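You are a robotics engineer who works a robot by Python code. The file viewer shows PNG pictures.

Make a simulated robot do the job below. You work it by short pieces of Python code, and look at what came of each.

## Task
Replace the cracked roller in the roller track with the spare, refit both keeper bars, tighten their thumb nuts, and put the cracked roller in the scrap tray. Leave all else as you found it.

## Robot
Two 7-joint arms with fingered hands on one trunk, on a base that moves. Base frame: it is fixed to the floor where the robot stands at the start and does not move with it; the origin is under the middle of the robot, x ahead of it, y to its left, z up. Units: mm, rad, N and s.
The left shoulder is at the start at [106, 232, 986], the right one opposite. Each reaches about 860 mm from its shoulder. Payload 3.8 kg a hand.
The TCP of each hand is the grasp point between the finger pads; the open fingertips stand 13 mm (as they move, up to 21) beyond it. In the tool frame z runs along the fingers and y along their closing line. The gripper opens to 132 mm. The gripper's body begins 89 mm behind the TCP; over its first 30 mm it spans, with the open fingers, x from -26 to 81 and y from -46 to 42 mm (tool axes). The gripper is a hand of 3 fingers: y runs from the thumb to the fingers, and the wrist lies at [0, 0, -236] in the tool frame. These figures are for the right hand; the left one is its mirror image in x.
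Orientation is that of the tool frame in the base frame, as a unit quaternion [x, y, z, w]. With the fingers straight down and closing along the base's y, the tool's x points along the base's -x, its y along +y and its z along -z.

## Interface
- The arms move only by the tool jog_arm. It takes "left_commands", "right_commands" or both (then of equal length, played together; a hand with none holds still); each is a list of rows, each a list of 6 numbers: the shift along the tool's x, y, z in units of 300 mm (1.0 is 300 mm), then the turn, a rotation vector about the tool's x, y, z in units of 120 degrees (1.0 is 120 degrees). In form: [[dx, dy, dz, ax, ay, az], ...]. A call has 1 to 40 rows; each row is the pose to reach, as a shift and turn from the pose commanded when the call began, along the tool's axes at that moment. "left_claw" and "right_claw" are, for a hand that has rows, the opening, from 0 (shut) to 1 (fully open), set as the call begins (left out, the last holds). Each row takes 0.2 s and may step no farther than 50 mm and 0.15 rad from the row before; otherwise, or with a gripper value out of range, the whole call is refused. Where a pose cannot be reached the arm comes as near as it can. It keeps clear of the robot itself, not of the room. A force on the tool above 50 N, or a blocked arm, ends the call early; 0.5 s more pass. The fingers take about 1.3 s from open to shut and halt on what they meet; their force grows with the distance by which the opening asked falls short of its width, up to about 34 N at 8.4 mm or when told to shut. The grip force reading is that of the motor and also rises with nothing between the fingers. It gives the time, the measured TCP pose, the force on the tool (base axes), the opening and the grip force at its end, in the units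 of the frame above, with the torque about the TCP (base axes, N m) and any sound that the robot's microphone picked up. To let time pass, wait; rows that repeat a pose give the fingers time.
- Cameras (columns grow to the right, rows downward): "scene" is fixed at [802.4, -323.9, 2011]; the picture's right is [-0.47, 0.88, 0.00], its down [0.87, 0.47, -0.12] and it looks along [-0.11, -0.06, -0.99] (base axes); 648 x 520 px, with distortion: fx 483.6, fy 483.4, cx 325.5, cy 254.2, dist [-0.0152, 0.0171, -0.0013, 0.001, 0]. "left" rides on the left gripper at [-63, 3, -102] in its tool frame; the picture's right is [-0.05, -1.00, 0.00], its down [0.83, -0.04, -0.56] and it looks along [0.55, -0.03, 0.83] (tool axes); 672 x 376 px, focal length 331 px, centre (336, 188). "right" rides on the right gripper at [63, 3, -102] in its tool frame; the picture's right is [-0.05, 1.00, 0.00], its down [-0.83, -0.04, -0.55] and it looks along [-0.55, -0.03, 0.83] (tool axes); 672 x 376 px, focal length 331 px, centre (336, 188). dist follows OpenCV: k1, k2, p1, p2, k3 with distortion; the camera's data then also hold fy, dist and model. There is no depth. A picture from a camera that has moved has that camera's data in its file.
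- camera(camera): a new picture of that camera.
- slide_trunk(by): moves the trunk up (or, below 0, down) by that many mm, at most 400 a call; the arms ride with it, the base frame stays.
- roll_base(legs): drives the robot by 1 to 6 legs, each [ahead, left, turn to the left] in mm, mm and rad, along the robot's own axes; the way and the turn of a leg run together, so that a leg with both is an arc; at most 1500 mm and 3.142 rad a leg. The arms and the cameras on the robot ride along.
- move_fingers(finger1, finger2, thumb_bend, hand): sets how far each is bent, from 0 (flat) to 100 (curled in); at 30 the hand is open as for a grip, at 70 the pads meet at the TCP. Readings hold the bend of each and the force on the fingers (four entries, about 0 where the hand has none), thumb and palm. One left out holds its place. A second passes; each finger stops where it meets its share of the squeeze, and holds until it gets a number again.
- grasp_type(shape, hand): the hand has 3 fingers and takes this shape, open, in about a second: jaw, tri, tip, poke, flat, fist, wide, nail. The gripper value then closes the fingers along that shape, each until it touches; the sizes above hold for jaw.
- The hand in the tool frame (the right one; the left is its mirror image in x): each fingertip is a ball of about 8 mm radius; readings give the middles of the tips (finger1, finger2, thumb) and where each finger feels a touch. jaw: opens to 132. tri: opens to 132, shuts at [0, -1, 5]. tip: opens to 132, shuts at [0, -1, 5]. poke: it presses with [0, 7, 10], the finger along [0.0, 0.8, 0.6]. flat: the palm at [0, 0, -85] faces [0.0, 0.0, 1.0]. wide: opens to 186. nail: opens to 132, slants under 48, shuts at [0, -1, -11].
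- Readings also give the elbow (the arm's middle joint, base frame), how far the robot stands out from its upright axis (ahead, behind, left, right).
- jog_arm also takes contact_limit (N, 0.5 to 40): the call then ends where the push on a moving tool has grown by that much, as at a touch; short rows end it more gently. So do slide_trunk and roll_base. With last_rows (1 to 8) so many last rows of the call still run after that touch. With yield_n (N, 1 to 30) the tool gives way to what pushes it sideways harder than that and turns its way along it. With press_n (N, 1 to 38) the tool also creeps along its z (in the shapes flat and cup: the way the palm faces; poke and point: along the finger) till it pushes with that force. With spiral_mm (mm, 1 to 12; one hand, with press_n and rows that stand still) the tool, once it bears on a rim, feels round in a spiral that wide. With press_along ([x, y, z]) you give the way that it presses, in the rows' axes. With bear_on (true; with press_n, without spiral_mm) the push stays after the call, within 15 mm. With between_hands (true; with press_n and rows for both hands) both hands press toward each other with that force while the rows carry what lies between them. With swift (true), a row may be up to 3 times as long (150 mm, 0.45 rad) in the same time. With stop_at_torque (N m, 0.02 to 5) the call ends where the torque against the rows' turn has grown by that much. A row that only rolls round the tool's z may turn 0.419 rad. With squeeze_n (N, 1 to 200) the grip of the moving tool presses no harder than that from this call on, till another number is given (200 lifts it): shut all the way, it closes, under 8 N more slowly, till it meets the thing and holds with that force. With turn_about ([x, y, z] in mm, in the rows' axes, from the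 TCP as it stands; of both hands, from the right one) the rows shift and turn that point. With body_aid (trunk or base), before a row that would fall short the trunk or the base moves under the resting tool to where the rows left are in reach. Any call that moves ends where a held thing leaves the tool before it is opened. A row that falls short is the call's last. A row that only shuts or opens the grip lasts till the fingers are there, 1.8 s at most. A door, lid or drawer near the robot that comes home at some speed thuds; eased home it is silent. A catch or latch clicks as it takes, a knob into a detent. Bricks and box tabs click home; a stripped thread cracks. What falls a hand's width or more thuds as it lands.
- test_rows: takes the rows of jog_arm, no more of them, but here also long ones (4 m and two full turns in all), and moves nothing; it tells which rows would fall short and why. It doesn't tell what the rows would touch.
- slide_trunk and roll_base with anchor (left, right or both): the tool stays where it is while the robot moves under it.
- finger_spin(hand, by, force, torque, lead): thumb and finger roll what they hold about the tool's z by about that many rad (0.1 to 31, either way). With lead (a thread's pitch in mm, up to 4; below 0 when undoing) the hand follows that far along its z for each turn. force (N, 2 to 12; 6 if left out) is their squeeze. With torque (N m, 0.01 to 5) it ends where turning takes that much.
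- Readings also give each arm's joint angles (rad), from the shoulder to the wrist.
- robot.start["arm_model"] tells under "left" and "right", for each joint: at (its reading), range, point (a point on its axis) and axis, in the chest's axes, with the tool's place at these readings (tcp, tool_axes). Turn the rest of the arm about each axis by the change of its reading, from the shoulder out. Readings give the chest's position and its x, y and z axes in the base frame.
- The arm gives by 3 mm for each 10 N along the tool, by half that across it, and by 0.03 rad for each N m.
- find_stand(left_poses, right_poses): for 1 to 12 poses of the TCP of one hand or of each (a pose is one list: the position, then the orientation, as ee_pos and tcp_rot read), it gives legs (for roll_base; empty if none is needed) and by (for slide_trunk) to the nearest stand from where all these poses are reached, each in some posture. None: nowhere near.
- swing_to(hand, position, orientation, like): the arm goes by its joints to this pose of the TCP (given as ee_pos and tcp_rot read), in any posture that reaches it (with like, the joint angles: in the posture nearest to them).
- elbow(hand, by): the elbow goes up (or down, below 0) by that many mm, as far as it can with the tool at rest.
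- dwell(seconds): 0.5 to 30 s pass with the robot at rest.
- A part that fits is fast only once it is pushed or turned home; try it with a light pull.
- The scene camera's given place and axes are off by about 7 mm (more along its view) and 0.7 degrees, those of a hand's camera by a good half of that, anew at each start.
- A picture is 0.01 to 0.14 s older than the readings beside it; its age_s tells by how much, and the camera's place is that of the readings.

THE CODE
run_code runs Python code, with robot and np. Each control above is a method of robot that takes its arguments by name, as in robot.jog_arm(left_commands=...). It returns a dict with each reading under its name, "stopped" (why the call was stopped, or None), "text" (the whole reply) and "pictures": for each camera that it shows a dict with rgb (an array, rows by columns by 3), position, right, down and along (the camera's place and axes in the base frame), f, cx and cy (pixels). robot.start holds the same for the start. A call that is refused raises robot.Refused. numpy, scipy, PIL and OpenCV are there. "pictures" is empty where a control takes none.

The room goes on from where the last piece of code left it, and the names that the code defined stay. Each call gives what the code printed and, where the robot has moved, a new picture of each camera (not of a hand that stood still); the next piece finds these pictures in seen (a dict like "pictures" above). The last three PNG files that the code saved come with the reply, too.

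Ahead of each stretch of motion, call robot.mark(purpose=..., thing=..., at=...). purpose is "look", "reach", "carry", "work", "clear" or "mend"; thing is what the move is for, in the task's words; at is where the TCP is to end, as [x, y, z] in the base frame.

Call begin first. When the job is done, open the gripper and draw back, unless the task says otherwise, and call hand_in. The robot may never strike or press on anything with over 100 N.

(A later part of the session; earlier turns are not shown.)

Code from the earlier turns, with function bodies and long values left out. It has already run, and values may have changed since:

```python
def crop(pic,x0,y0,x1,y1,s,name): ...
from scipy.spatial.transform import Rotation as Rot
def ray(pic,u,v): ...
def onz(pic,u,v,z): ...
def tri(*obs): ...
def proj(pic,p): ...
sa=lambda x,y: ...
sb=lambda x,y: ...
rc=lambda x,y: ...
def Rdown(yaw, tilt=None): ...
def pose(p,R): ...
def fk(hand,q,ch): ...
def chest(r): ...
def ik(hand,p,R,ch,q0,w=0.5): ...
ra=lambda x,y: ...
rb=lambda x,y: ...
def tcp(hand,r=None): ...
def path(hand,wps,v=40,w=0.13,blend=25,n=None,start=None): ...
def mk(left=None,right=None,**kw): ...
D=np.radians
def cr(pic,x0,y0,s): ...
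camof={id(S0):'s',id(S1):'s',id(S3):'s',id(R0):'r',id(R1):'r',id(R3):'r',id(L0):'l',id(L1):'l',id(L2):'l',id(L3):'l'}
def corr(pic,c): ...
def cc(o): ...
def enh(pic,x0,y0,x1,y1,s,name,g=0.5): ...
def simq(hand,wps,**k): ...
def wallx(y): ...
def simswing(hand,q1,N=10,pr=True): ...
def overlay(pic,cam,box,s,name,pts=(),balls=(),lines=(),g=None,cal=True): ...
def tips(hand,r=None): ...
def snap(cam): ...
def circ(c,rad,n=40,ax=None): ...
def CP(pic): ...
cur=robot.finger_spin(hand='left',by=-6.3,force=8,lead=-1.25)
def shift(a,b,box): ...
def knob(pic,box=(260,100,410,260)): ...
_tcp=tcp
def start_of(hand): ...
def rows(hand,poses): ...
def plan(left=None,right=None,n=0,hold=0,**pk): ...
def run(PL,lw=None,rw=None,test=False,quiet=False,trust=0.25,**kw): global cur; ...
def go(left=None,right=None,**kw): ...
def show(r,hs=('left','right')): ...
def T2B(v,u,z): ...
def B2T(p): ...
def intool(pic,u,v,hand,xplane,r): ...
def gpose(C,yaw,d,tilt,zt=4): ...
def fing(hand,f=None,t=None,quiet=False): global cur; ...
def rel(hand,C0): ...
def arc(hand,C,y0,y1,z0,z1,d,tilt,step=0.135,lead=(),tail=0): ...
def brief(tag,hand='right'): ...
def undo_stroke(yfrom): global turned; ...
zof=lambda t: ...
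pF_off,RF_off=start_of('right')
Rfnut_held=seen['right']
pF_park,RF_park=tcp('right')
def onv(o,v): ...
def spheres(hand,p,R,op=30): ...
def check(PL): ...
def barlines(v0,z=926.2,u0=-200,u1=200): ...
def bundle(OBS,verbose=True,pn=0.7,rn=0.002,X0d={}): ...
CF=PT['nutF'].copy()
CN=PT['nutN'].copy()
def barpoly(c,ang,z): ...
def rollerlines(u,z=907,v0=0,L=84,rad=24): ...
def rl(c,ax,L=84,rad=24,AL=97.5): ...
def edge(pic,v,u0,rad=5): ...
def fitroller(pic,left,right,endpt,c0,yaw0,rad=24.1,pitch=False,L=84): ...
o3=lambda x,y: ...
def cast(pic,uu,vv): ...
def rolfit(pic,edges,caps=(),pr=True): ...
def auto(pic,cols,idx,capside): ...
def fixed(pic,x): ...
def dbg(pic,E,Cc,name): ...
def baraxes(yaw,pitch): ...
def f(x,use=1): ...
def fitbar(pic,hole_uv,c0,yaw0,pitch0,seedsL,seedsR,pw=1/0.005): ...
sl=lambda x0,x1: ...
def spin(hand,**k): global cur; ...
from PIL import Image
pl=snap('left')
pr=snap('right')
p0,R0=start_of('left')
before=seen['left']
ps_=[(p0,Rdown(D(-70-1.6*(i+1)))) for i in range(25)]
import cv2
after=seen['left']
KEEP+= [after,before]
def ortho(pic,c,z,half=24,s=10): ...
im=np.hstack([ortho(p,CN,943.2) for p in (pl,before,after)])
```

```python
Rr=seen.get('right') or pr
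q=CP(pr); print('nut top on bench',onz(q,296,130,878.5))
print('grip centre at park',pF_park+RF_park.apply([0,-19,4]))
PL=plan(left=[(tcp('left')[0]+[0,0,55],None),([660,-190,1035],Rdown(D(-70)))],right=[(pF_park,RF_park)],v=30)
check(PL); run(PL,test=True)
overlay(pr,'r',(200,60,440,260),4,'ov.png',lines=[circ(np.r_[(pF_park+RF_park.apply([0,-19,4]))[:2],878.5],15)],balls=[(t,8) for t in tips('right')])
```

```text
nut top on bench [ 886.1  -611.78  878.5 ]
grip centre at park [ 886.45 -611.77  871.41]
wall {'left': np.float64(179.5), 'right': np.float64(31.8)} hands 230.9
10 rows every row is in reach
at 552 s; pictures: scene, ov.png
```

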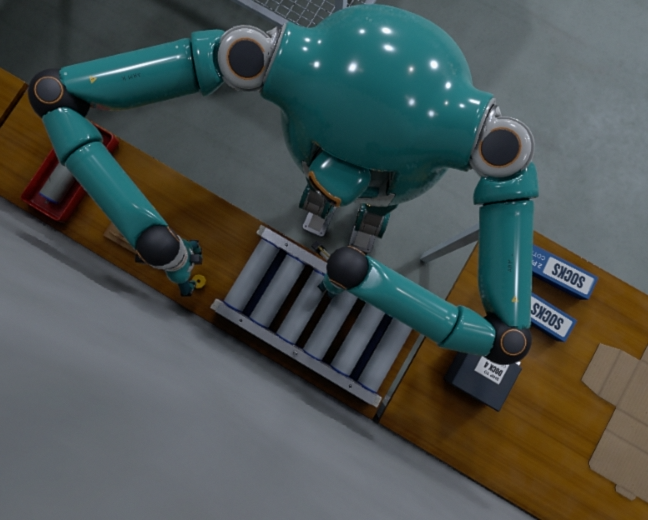

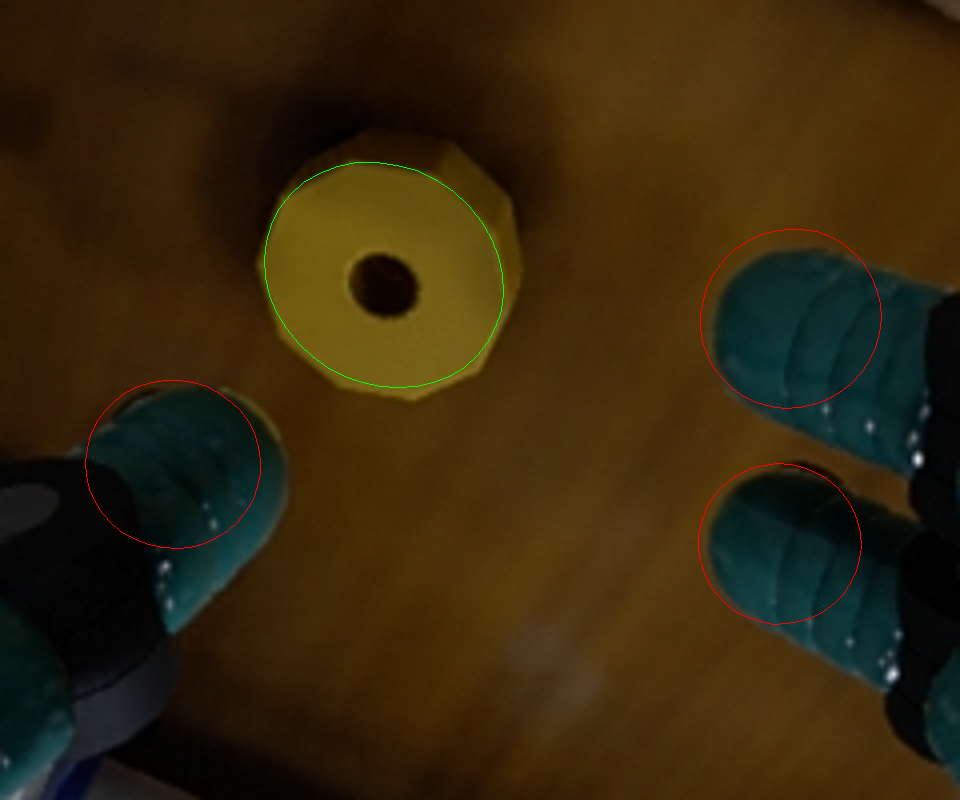

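```python
robot.mark(purpose="clear",thing="near thumb nut",at=[660,-190,1035])
pL,RL=start_of('left')
PL=plan(left=[(pL+[0,0,55],None),([660,-190,1035],Rdown(D(-70)))],v=35)
PL['left']=[(pL,RL)]*2+PL['left']
run(PL,lw=44)
robot.mark(purpose="reach",thing="far thumb nut",at=[float(x) for x in pF_park])
fing('right',f=72.7,t=47)
go(right=[(pF_park+[0,0,0.5],RF_park)],v=15,hold=1)
print(np.round(tips('right'),1))
```

```text
t 556.4 stopped: None
left [ 661.7 -188.1 1038.4] yaw -70.0 z [    7     0 -1000] F [0.2, -0.7, 0.3] M [-0.02, 0.0, -0.02] w 44.4 g 0.0 ff [0.0, 0.0, 0.1, 0.0, 0.0, 0.1] q [1.393, 1.325, -0.819, 2.482, -1.264, 1.693, -1.433]
t 557.5 stopped: None
right [ 869.3 -623.5  925.4] yaw 119.6 z [  99   51 -994] F [-0.01, -0.08, -0.08] M [-0.01, 0.01, -0.01] w 38.3 g 0.1 ff [0.0, 0.1, 0.1, 0.0, 0.1, 0.1] q [1.354, 1.36, -1.269, 2.089, -1.644, 1.306, 0.675]
  bend [72.0, 72.0, 48.0] tips [[11.7, 4.9, 2.4], [-12.1, 5.6, 2.6], [0.5, -48.0, 4.2]]
t 559.1 stopped: None
right [ 868.9 -622.6  874.6] yaw 119.6 z [  99   51 -994] F [-1.2, 0.4, 0.2] M [-0.01, 0.0, -0.01] w 37.4 g 0.0 ff [0.0, 0.1, 0.0, 0.0, 0.1, 0.1] q [1.265, 1.306, -1.309, 2.058, -1.756, 1.234, 0.695]
[[ 870.7 -635.1  871.7]
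 [ 859.7 -614.4  870.6]
 [ 911.  -599.2  875.8]]
at 559 s; pictures: scene, right, left
```

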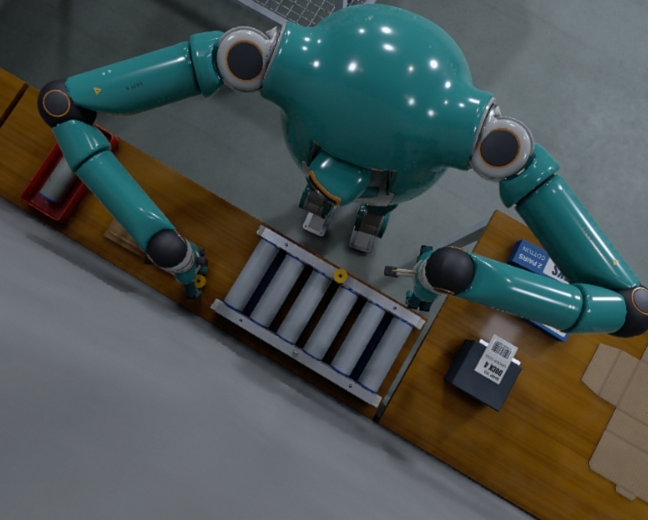

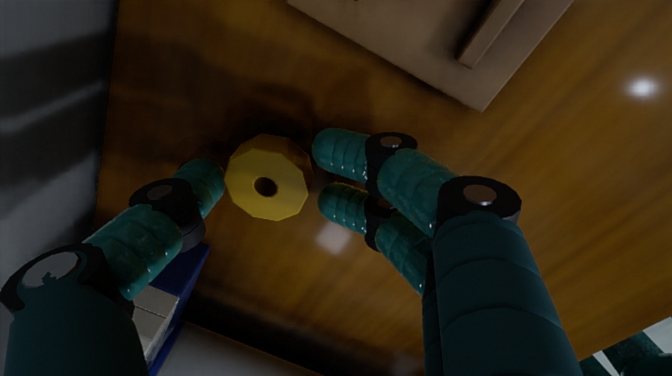

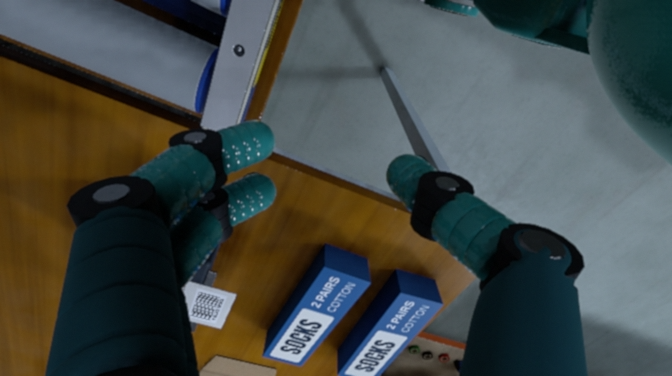

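```python
p,R=start_of('right')
run({'right':[(p+[0.3,0.3,-1.0],R)]},squeeze_n=20)
fing('right',f=81,t=55.5)
print(np.round(tips('right'),1))
```

```text
t 559.6 stopped: None
right [ 870.4 -622.4  873.6] yaw 119.6 z [  99   51 -994] F [0.4, -0.8, 0.0] M [0.0, 0.01, 0.02] w 37.4 g 0.1 ff [0.0, 0.0, 0.0, 0.1, 0.0, 0.0] q [1.265, 1.302, -1.311, 2.054, -1.758, 1.234, 0.693]
t 560.7 stopped: None
right [ 870.3 -622.4  873.6] yaw 119.6 z [  99   51 -994] F [-0.07, -0.01, 0.2] M [-0.03, -0.03, 0.01] w 25.6 g 12.5 ff [6.9, 5.7, 0.1, 0.0, 12.4, 0.0] q [1.265, 1.302, -1.311, 2.054, -1.758, 1.234, 0.693]
  bend [76.0, 75.0, 51.0] tips [[11.6, -2.0, -1.7], [-11.7, -1.2, 0.6], [-0.6, -41.3, 4.7]]
[[ 877.6 -631.6  875.6]
 [ 865.6 -611.6  873.1]
 [ 906.1 -601.3  873.5]]
at 561 s; pictures: scene, right
```

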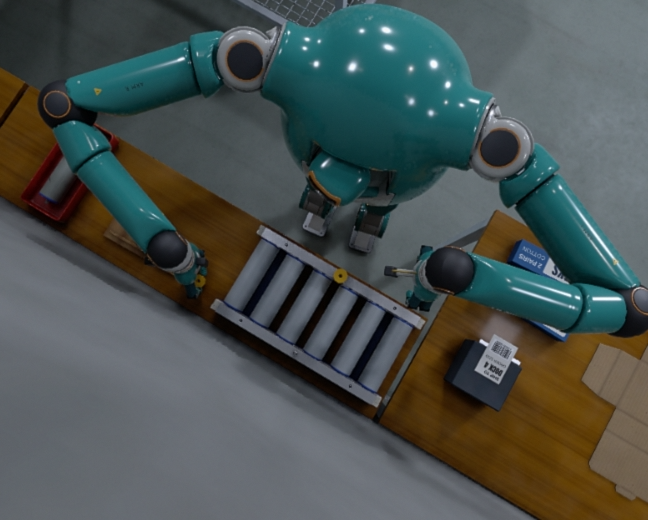

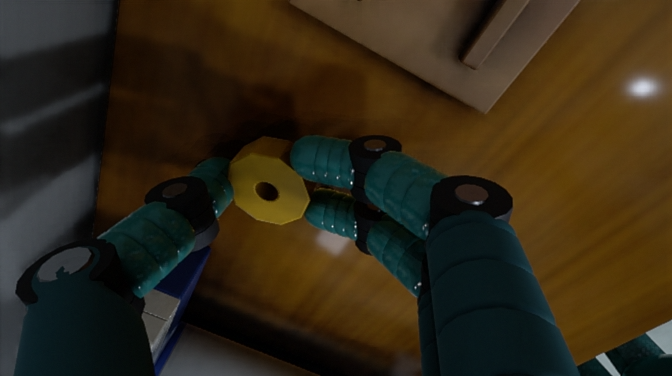

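```python
g1=seen['right'];camof[id(g1)]='r';KEEP.append(g1)
def cz(p,box=(190,110,370,250),s=4,g=0.6):
    a=p['rgb'][box[1]:box[3],box[0]:box[2]]
    a=cv2.resize(a,None,fx=s,fy=s,interpolation=cv2.INTER_CUBIC)
    return (np.clip((a/255.)**g,0,1)*255).astype(np.uint8)
Image.fromarray(np.hstack([cz(Rfnut_held),cz(g1)])).save('o.png')
print(pF_off,RF_off.as_quat())
```

```text
[ 900.36 -344.4   944.78] [-0.86  0.5  -0.03  0.05]
at 561 s; pictures: o.png
```

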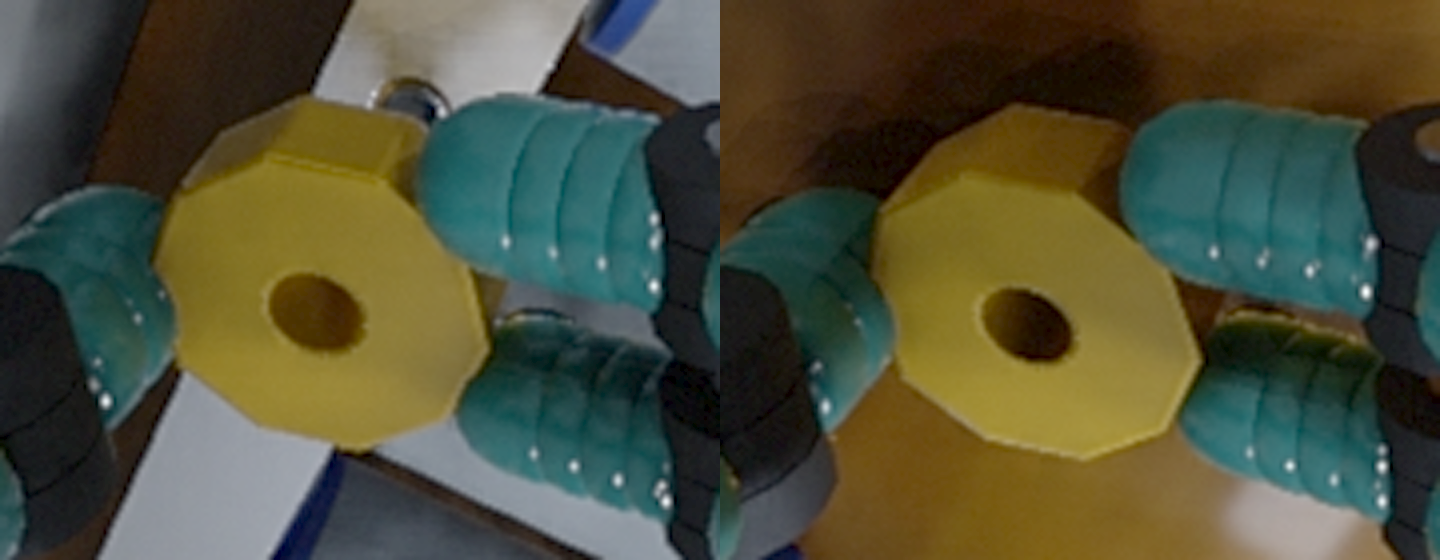

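```python
from scipy.optimize import least_squares
def fitnut(pic,pix,c0,bore=None,rad=15.8,ph0=None):
    q=CP(pic);best=None
    idx=np.array([k for k,_ in pix]);uv=np.array([p for _,p in pix],float)
    def model(x):
        R=Rot.from_rotvec([x[3],x[4],0]);a=x[5]-idx*2*np.pi/10
        return x[:3]+R.apply(np.c_[rad*np.cos(a),rad*np.sin(a),0*a])
    def res(x):
        r=(np.array([proj(q,p) for p in model(x)])-uv).ravel()
        if bore is not None:r=np.r_[r,proj(q,x[:3])-bore]
        return r
    for ph in np.linspace(0,2*np.pi,8,endpoint=False):
        s=least_squares(res,np.r_[c0,0,0,ph])
        if best is None or s.cost<best.cost-1e-6:best=s
    x=best.x;n=Rot.from_rotvec([x[3],x[4],0]).apply([0,0,1])
    print('c',x[:3].round(1),'normal',n.round(3),'tilt',np.degrees(np.arccos(n[2])).round(1),'rms',np.sqrt(np.mean(best.fun**2)).round(2))
    return x,n
Z=lambda x,y,ox=0:((x-ox+.5)/4-.5+190,(y+.5)/4-.5+110)
x1,n1=fitnut(g1,[(0,Z(962,172,720)),(1,Z(1080,195,720)),(3,Z(1200,360,720)),(4,Z(1163,432,720)),(5,Z(1085,458,720)),(6,Z(990,440,720)),(7,Z(905,360,720)),(8,Z(872,262,720))],[886,-612,878.5],bore=Z(1027,324,720))
camof[id(Rfnut_held)]='r'
x0,n0=fitnut(Rfnut_held,[(0,Z(268,158)),(1,Z(380,182)),(3,Z(490,345)),(5,Z(360,450)),(6,Z(262,425)),(7,Z(180,355)),(8,Z(155,262)),(9,Z(188,188))],[917,-334,975],bore=Z(315,313))
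```

```text
c [ 886.1 -615.1  881. ] normal [0.13 0.14 0.98] tilt 10.7 rms 1.4
c [ 916.5 -333.9  966.6] normal [0.07 0.02 1.  ] tilt 4.0 rms 0.94
at 561 s; pictures: none, as the robot has not moved
```

```python
from scipy import ndimage as ndi
def nutmodel(x,rad=15.8,h=0):
    R=Rot.from_rotvec([x[3],x[4],0]);a=x[5]-np.arange(11)*2*np.pi/10
    return x[:3]+R.apply(np.c_[rad*np.cos(a),rad*np.sin(a),0*a-h])
def boremodel(x,rb=4.3):
    R=Rot.from_rotvec([x[3],x[4],0]);a=np.linspace(0,2*np.pi,25)
    return x[:3]+R.apply(np.c_[rb*np.cos(a),rb*np.sin(a),0*a])
def drawnut(pic,x,name,box=(210,125,330,240),s=8,h=10):
    overlay(pic,'r',box,s,name,lines=[nutmodel(x),boremodel(x),nutmodel(x,h=h)],g=0.6)
avg=np.mean([snap('right')['rgb'] for _ in range(6)],0).astype(np.uint8)
g1=dict(g1);g1['rgb']=avg;camof[id(g1)]='r';KEEP.append(g1)
drawnut(g1,x1,'a.png');drawnut(Rfnut_held,x0,'b.png')
Image.fromarray(cz(g1,(210,125,330,240),8)).save('c.png')
```

```text
at 561 s; pictures: a.png, b.png, c.png
```

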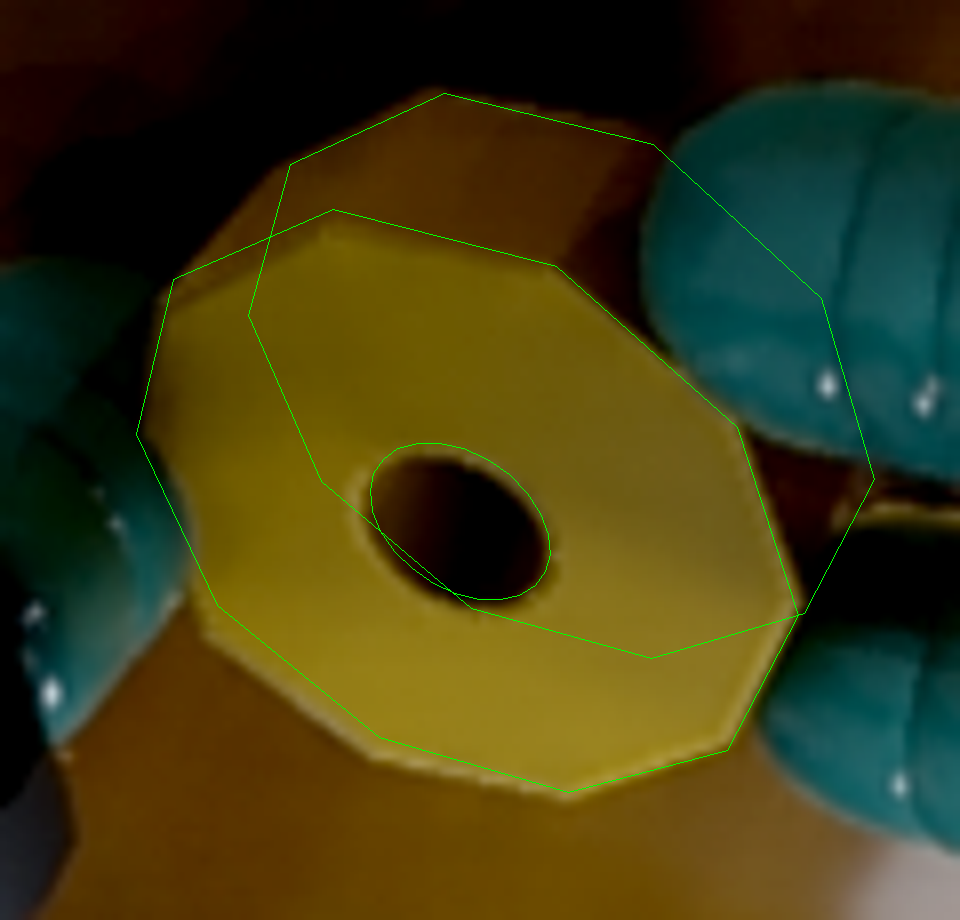

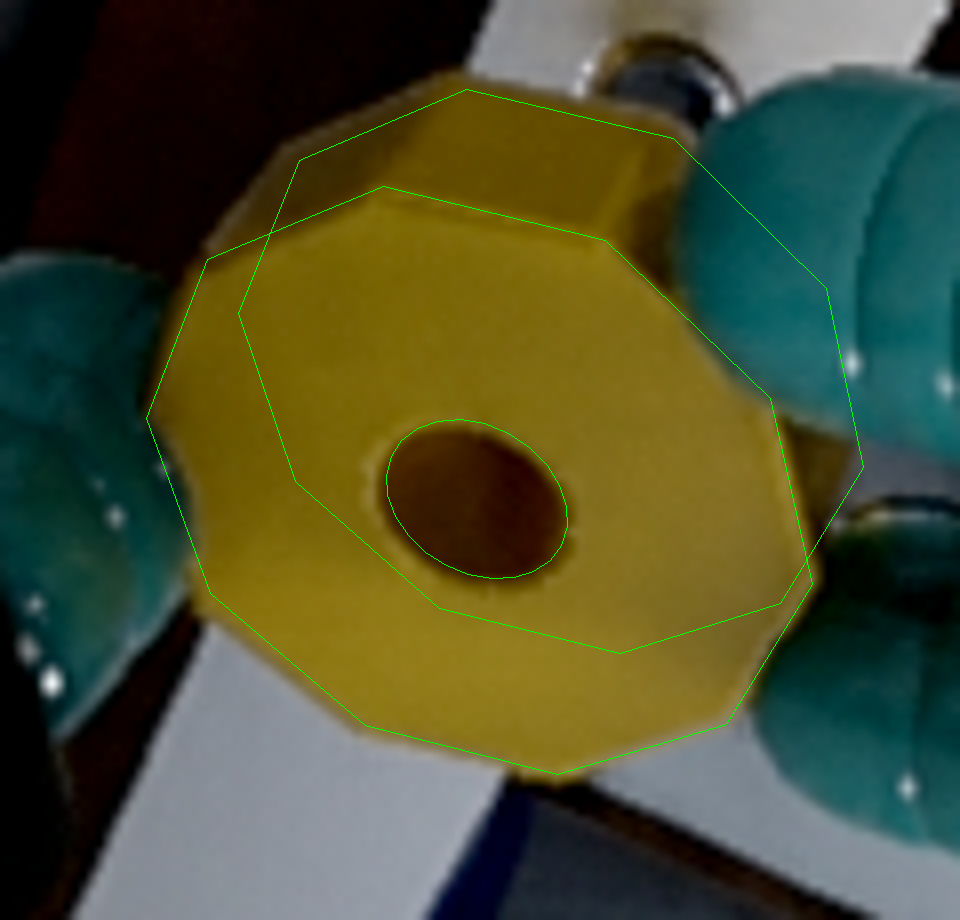

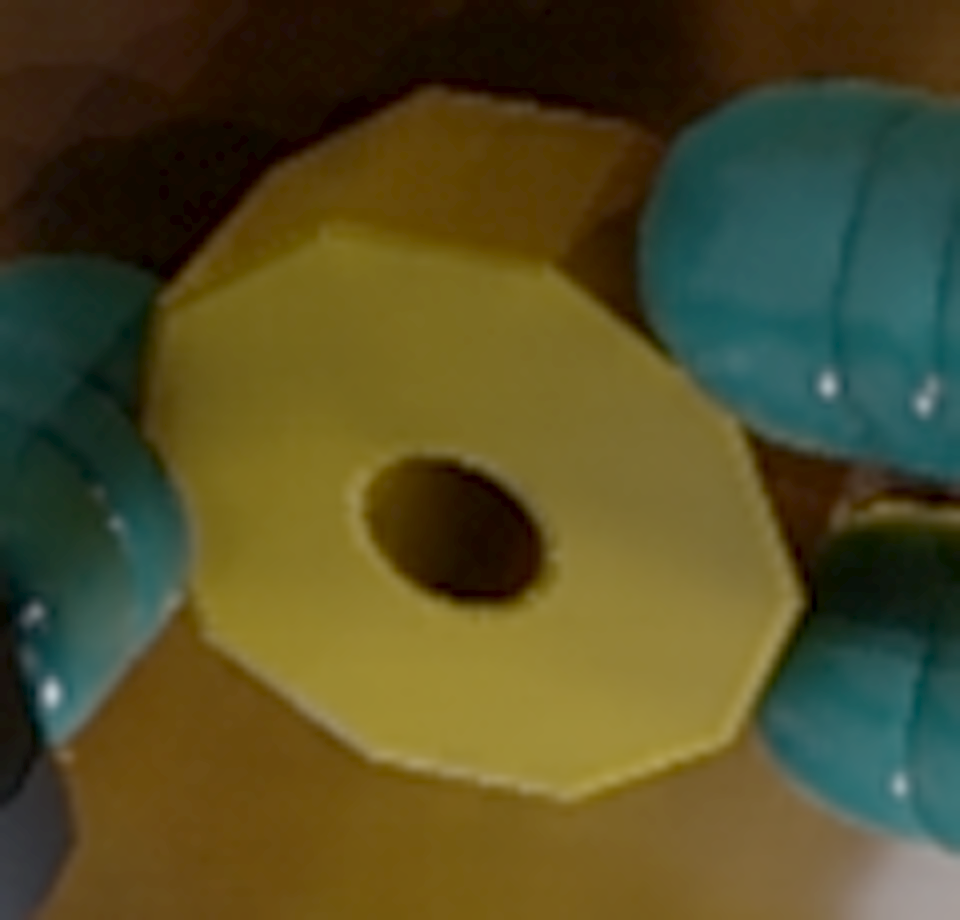

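```python
Z8=lambda x,y:np.array([(x+.5)/8-.5+210,(y+.5)/8-.5+125])
def fit2(pic,top,bot,bore,x0,h=None,rad=15.8):
    q=CP(pic)
    def res(x):
        T=nutmodel(x,rad);B=nutmodel(x,rad,h if h else x[6])
        r=[proj(q,T[k])-Z8(*p) for k,p in top.items()]+[proj(q,B[k])-Z8(*p) for k,p in bot.items()]+[proj(q,x[:3])-Z8(*bore)]
        return np.concatenate(r)
    s=least_squares(res,np.r_[x0[:6],10.],x_scale=[1,1,1,.05,.05,.05,1],diff_step=1e-5)
    x=s.x;n=Rot.from_rotvec([x[3],x[4],0]).apply([0,0,1])
    print('c',x[:3].round(1),'normal',n.round(3),'tilt',np.degrees(np.arccos(n[2])).round(1),'h',x[6].round(1),'rms',np.sqrt(np.mean(s.fun**2)).round(2))
    return x,n
x1,n1=fit2(g1,{0:(322,232),1:(553,262),2:(742,422),3:(806,600),4:(733,745),5:(570,802),6:(370,760),7:(203,638),9:(160,320)},{0:(432,88),1:(635,125),9:(270,172)},(453,530),x1)
x0,n0=fit2(Rfnut_held,{0:(378,200),1:(603,245),2:(775,410),3:(822,585),5:(555,790),6:(360,735),7:(200,608)},{0:(455,70),1:(660,108),9:(285,148)},(472,508),x0)
drawnut(g1,x1,'a.png',h=x1[6]);drawnut(Rfnut_held,x0,'b.png',h=x0[6])
```

```text
c [ 886.  -614.   880.6] normal [0.03 0.08 1.  ] tilt 5.0 h 12.1 rms 0.42
c [ 916.4 -335.   968.8] normal [-0.    0.03  1.  ] tilt 1.5 h 11.9 rms 0.58
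at 561 s; pictures: a.png, b.png
```

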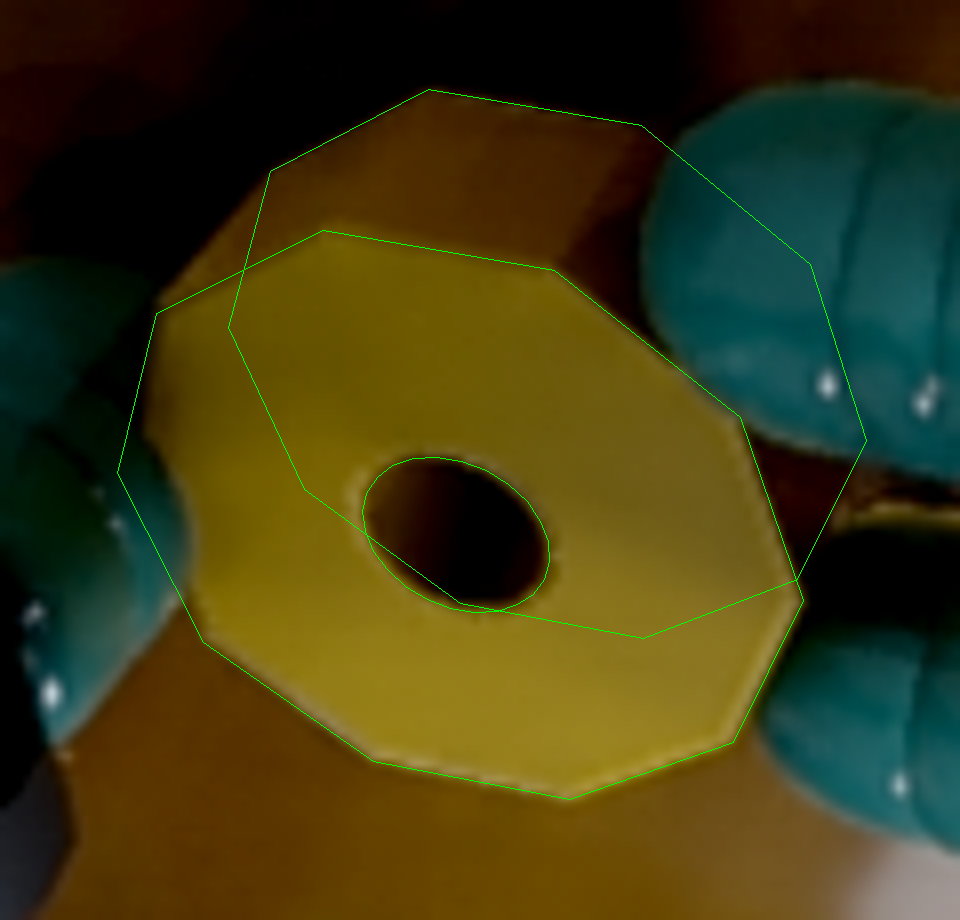

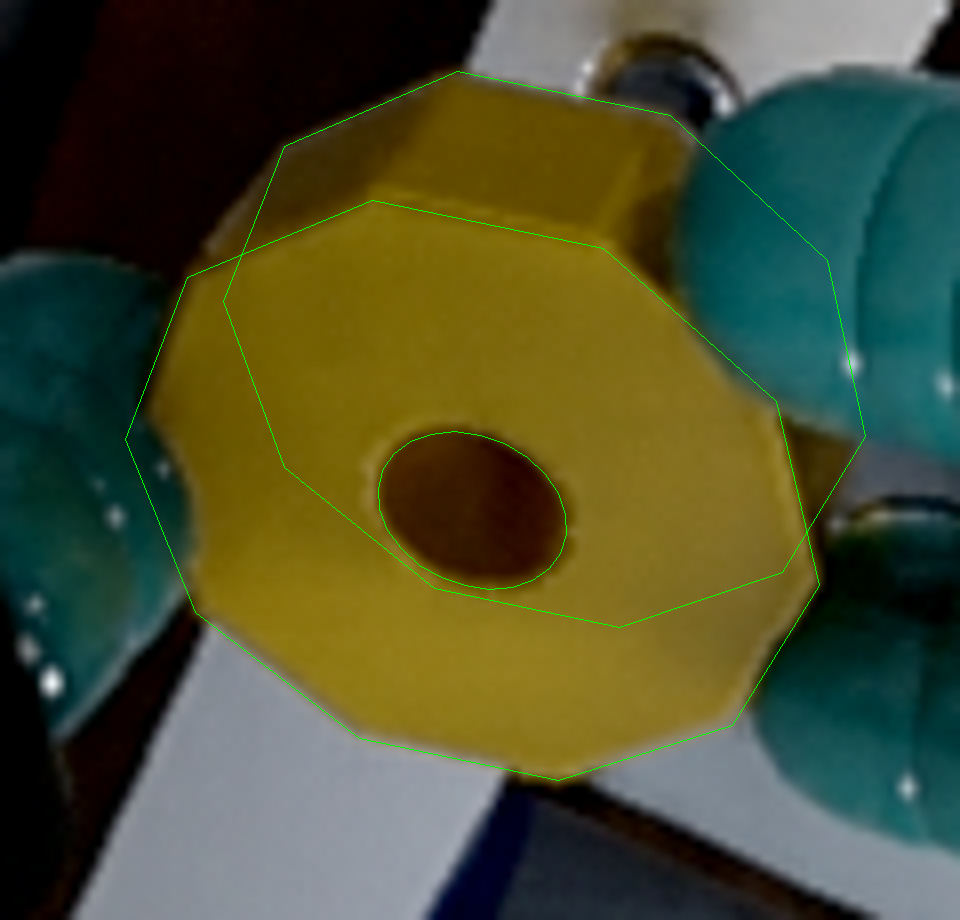

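```python
p,R=_tcp('right')
cN_tool=R.inv().apply(x1[:3]-p); nN_tool=R.inv().apply(np.array([0.028,0.07,1.0])/np.linalg.norm([0.028,0.07,1.0]))
print(cN_tool,nN_tool)
def level(Rbase,n_tool):
    n=Rbase.apply(n_tool);ax=np.cross(n,[0,0,1]);return Rot.from_rotvec(ax/np.linalg.norm(ax)*np.arcsin(np.linalg.norm(ax)))*Rbase
def npose(C,yaw):
    Rr_=level(Rdown(D(yaw))*Rot.from_euler('x',D(6)),nN_tool);return np.array(C,float)-Rr_.apply(cN_tool),Rr_
pH,RH=npose([916.7,-334.8,976],120)
print(pH,RH.apply([0,0,1]))
ps,Rs=start_of('right')
PL=plan(right=[(ps+[0,0,20],Rs),(ps+[5,15,110],RH),(pH+[0,-20,12],RH),(pH,RH)],v=32)
check(PL);run(PL,test=True)
print(np.round([x[0] for x in PL['right']]))
```

```text
[  0.51 -18.45  -4.98] [-0.04 -0.17 -0.98]
[ 901.27 -342.75  968.  ] [ 0.13  0.12 -0.98]
wall {'left': np.float64(243.5), 'right': np.float64(9.8)} hands 171.3
14 rows every row is in reach
[[ 870. -622.  885.]
 [ 871. -619.  910.]
 [ 873. -614.  940.]
 [ 874. -608.  969.]
 [ 877. -589.  982.]
 [ 880. -559.  983.]
 [ 883. -528.  982.]
 [ 887. -498.  982.]
 [ 890. -468.  981.]
 [ 893. -437.  981.]
 [ 897. -407.  981.]
 [ 900. -376.  980.]
 [ 901. -353.  974.]
 [ 901. -343.  968.]]
at 561 s; pictures: scene
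```

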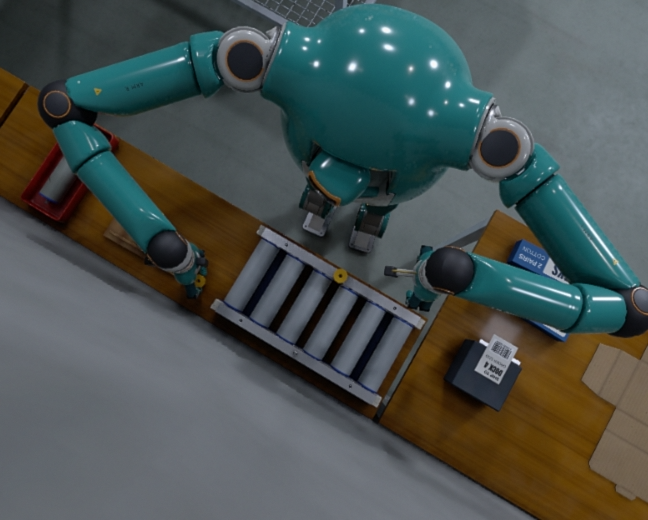

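```python
for y in (120,100,80,60,40,20,-3):
    print(y,end=' new: ');check({'right':[npose([916.7,-334.8,948],y)]});print('    old: ',end='');check({'right':[gpose([916.8,-334.5,942],y,19,6)]})
run({'right':[npose([916.7,-334.8,948],y) for y in (120,90,60,30,-3)]},test=True)
```

```text
120 new: wall {'left': np.float64(243.5), 'right': np.float64(10.1)} hands 168.1
    old: wall {'left': np.float64(243.5), 'right': np.float64(9.4)} hands 167.5
100 new: wall {'left': np.float64(243.5), 'right': np.float64(6.8)} hands 150.6
    old: wall {'left': np.float64(243.5), 'right': np.float64(5.5)} hands 156.3
80 new: wall {'left': np.float64(243.5), 'right': np.float64(7.0)} hands 138.5
    old: wall {'left': np.float64(243.5), 'right': np.float64(5.2)} hands 150.1
60 new: wall {'left': np.float64(243.5), 'right': np.float64(10.7)} hands 134.4
    old: wall {'left': np.float64(243.5), 'right': np.float64(8.5)} hands 150.1
40 new: wall {'left': np.float64(243.5), 'right': np.float64(17.3)} hands 139.2
    old: wall {'left': np.float64(243.5), 'right': np.float64(15.1)} hands 156.1
20 new: wall {'left': np.float64(243.5), 'right': np.float64(26.1)} hands 151.8
    old: wall {'left': np.float64(243.5), 'right': np.float64(22.7)} hands 162.2
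-3 new: wall {'left': np.float64(243.5), 'right': np.float64(14.5)} hands 152.7
    old: wall {'left': np.float64(243.5), 'right': np.float64(8.3)} hands 156.1
5 rows every row is in reach
at 561 s; pictures: scene
```

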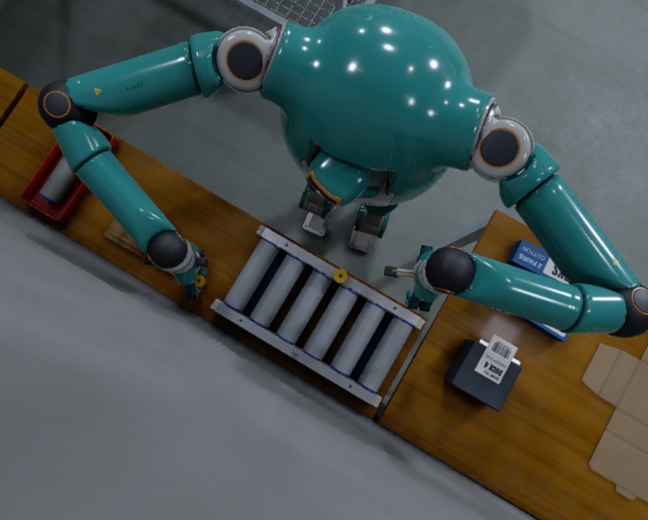

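```python
robot.mark(purpose="carry",thing="far thumb nut",at=[901.3,-342.8,941.0])
run(PL)
h1=snap('right')
Image.fromarray(cz(h1,(210,105,330,240),7)).save('c.png')
print(cur['right_fingertips'])
```

```text
t 563.9 stopped: None
right [ 902.5 -343.5  969. ] yaw 119.8 z [ 128  119 -985] F [0.3, -0.2, 0.0] M [-0.01, 0.0, 0.01] w 25.5 g 12.0 ff [6.8, 5.6, 0.0, 0.1, 11.9, 0.1] q [1.662, 0.597, -1.278, 1.573, -1.656, 1.429, 0.946]
[[11.6, -2.0, -1.7], [-11.7, -1.2, 0.6], [-0.6, -41.3, 4.7]]
at 564 s; pictures: scene, right, c.png
```

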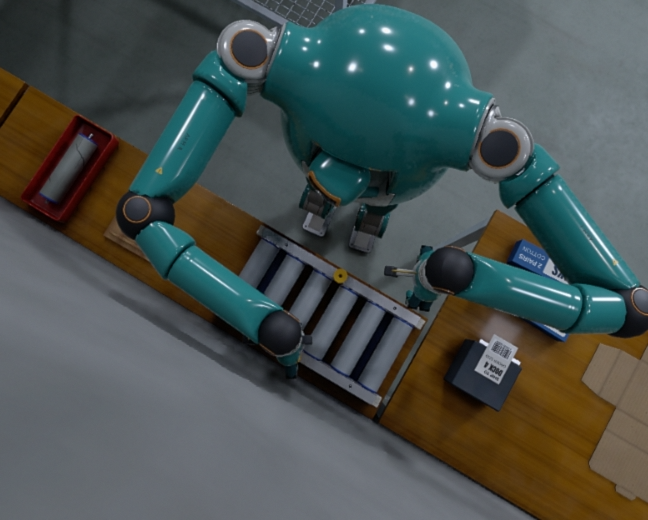

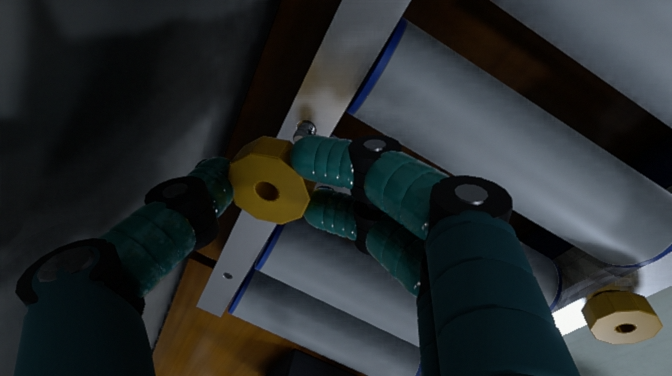

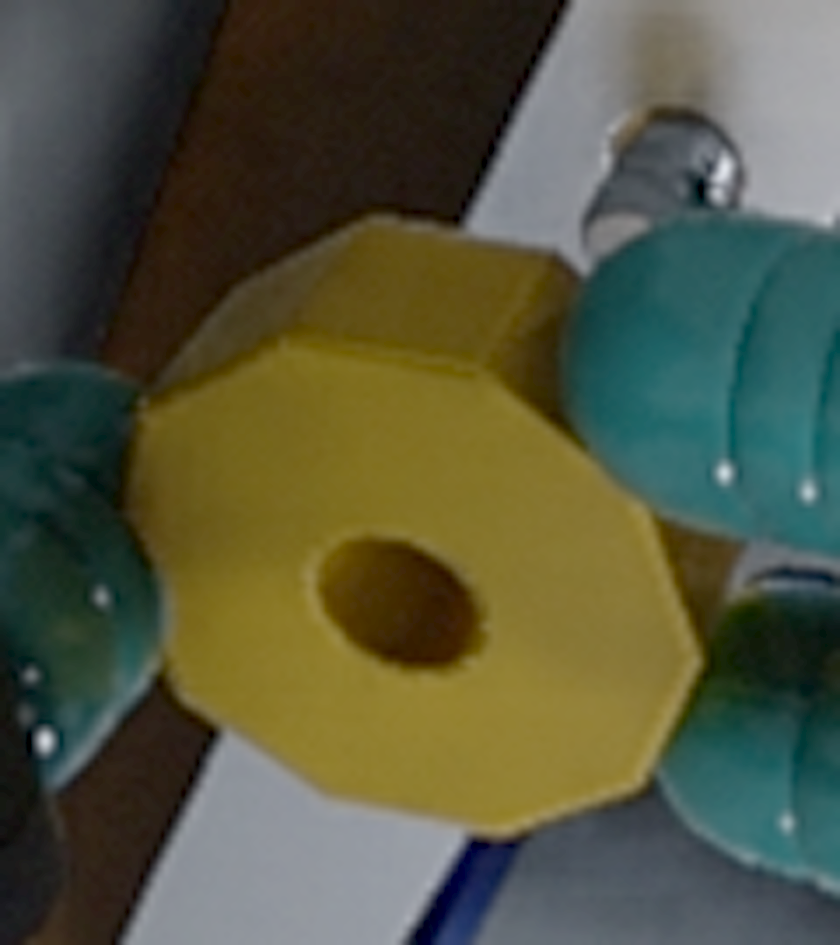

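```python
avg=np.mean([snap('right')['rgb'] for _ in range(6)],0).astype(np.uint8)
h1=dict(h1);h1['rgb']=avg;camof[id(h1)]='r';KEEP.append(h1)
q=CP(h1)
Z7=lambda x,y:np.array([(x+.5)/7-.5+210,(y+.5)/7-.5+105])
print('stud base',onz(q,*Z7(678,168),925.6),'stud top',onz(q,*Z7(636,252),937.7))
p,R=_tcp('right');c=p+R.apply(cN_tool);n=R.apply(nN_tool);print('nut top',c,'bottom',c-17*n,n)
xx,nn=fit2(h1,{0:(322,232),1:(553,262),2:(742,422),3:(806,600),4:(733,745),5:(570,802),6:(370,760),7:(203,638),9:(160,320)},{0:(432,88),1:(635,125),9:(270,172)},(453,530),np.r_[c,0,0,x1[5]])
S=onz(q,*Z7(678,168),925.6)
overlay(h1,'r',(270,105,340,165),14,'a.png',lines=[circ(np.r_[S[:2],925.6],4.6),circ(np.r_[S[:2],937.7],4),circ(np.r_[c[:2],925.6],1),circ(np.r_[c[:2],937.7],1)],g=0.6)
q0=CP(Rfnut_held);print('earlier stud',onz(q0,*Z8(662,100),925.6),'nut',x0[:3])
```

```text
stud base [ 916.37 -334.96  925.6 ] stud top [ 916.14 -335.1   937.7 ]
nut top [ 917.89 -335.49  977.03] bottom [ 917.94 -335.53  960.03] [-0.  0.  1.]
c [ 918.  -335.4  977.8] normal [0.   0.01 1.  ] tilt 0.7 h 12.1 rms 0.42
earlier stud [ 917.32 -333.99  925.6 ] nut [ 916.37 -334.98  968.81]
at 564 s; pictures: a.png
```

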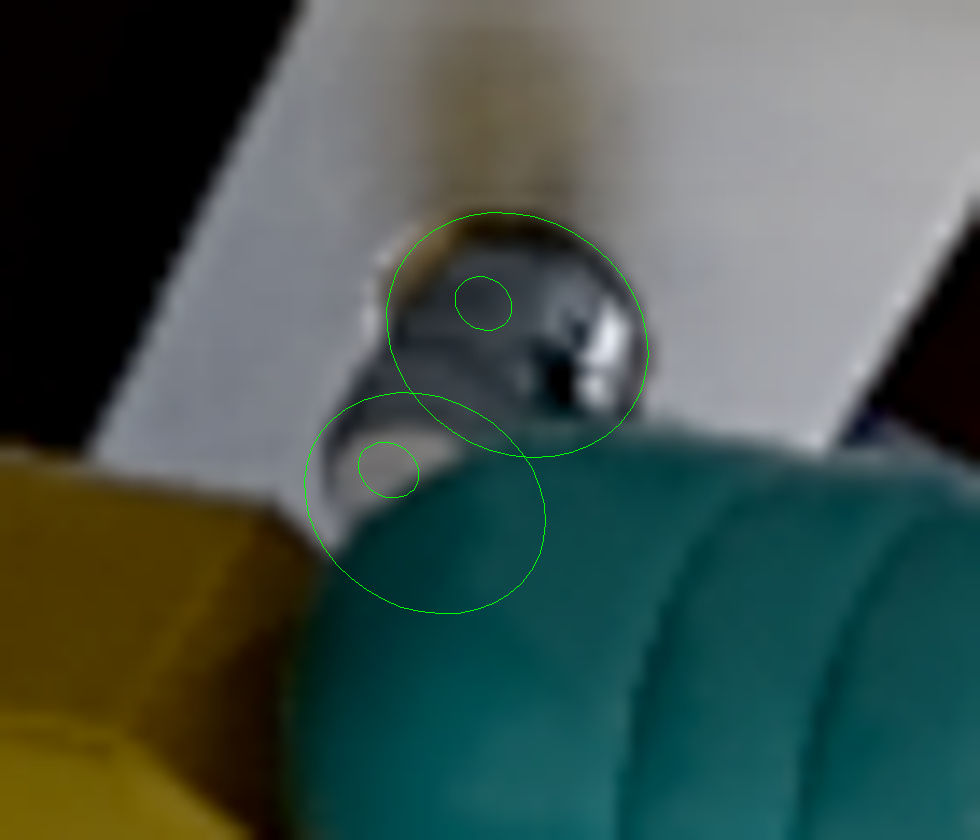

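```python
ps,Rs=start_of('right');pm,_=_tcp('right');print(ps,pm)
tgt=pm+[-1.7,-0.2,0]
zs=[-5,-10,-15,-18.5,-21,-23,-25,-26.5,-28,-29.2,-30.4,-31.6,-32.8]
run({'right':[(tgt+[0,0,z],Rs) for z in zs]},contact_limit=2.0)
p,R=_tcp('right');c=p+R.apply(cN_tool);print('nut top',c)
Image.fromarray(cz(seen['right'] if False else snap('right'),(210,105,330,240),7)).save('c.png')
```

```text
[ 901.58 -342.94  968.25] [ 902.5 -343.5  969. ]
t 566.6 stopped: stopped in row 11 (right hand): the force on the tool changed by as much as was asked; the commanded pose now lies on the row's line, as far along as the tool got
right [ 901.2 -343.8  941.9] yaw 119.8 z [ 129  121 -984] F [-0.5, -0.5, 0.1] M [0.02, -0.04, -0.02] w 25.5 g 12.4 ff [6.8, 5.6, 0.1, 0.0, 11.6, 0.1] q [1.618, 0.586, -1.304, 1.581, -1.702, 1.389, 0.958]
nut top [ 916.58 -335.8   949.96]
at 567 s; pictures: scene, right, c.png
```

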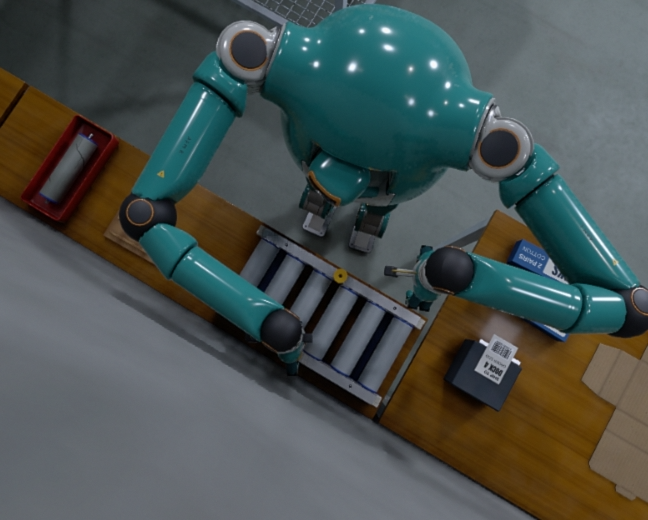

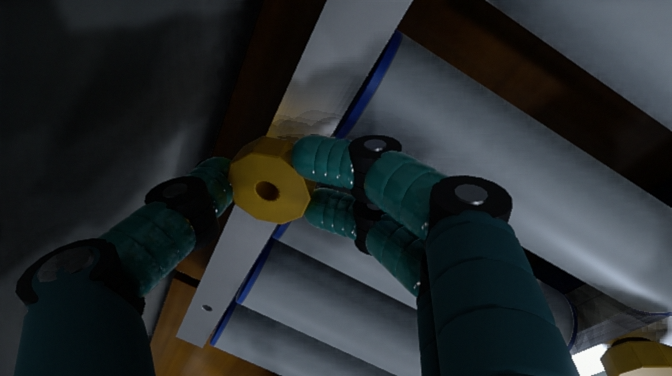

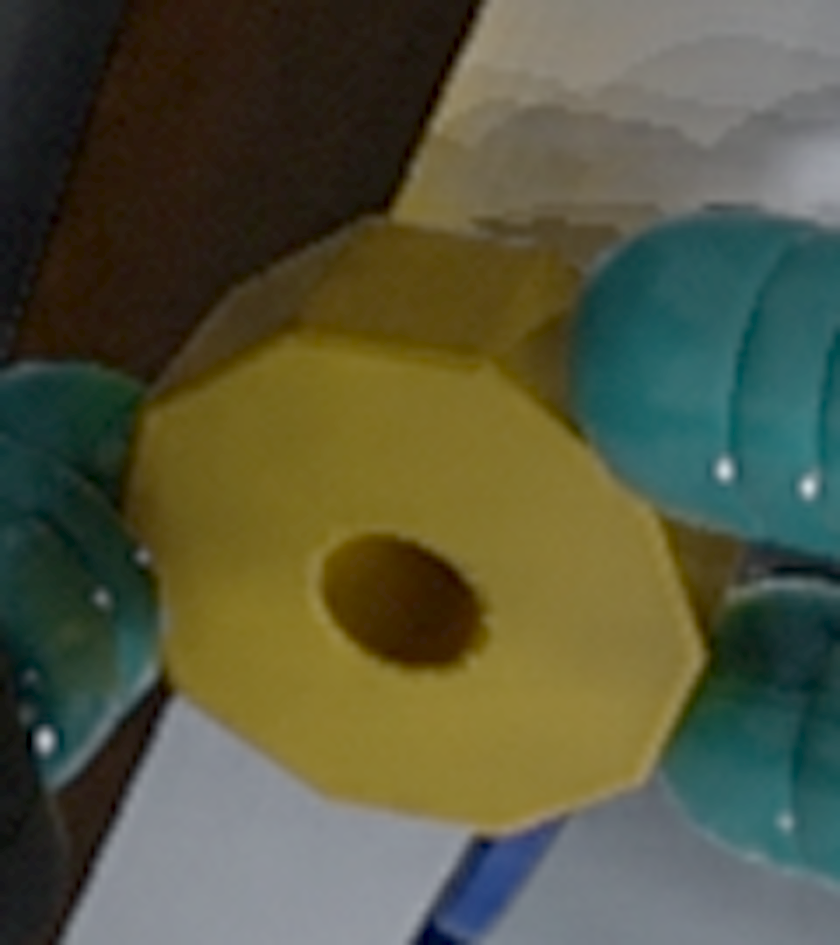

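```python
p,R=_tcp('right');c=p+R.apply(cN_tool)+np.array([-0.2,0.85,-1.4])
cN_tool=R.inv().apply(c-p);print(c,cN_tool)
CA=np.array([916.5,-334.8])
N=19;w=np.ones(N);w[0]=0.3;w[1]=0.7;w[-1]=0.5;s=np.cumsum(w)/w.sum()
ps_=[npose([CA[0],CA[1],c[2]-min(1,t*8)*1.0-0.45*t],119.8+(-3-119.8)*t) for t in s]
robot.mark(purpose="work",thing="far thumb nut",at=[float(x) for x in ps_[-1][0]])
check({'right':ps_})
run({'right':ps_},stop_at_torque=0.3)
p,R=_tcp('right');print('nut top',p+R.apply(cN_tool));print(rel('right',CF).round(1))
Image.fromarray(cz(snap('right'),(210,105,330,240),7)).save('c.png')
```

```text
[ 916.38 -334.95  948.56] [ -0.27 -18.45  -3.52]
wall {'left': np.float64(243.9), 'right': np.float64(6.9)} hands 134.2
t 570.7 stopped: None
right [ 918.1 -315.3  941.4] yaw -3.3 z [  27 -176 -984] F [3.3, 5.0, 2.1] M [0.02, -0.01, 0.1] w 24.9 g 14.7 ff [9.5, 8.9, 0.1, 0.0, 10.5, 0.0] q [1.703, 0.232, -1.285, 1.007, -1.679, 1.702, 2.88]
nut top [ 917.23 -332.83  948.09]
[[-11.3  16.8 943. ]
 [ 12.1  16.7 941.4]
 [ -0.2 -22.  943.6]]
at 571 s; pictures: scene, right, c.png
```

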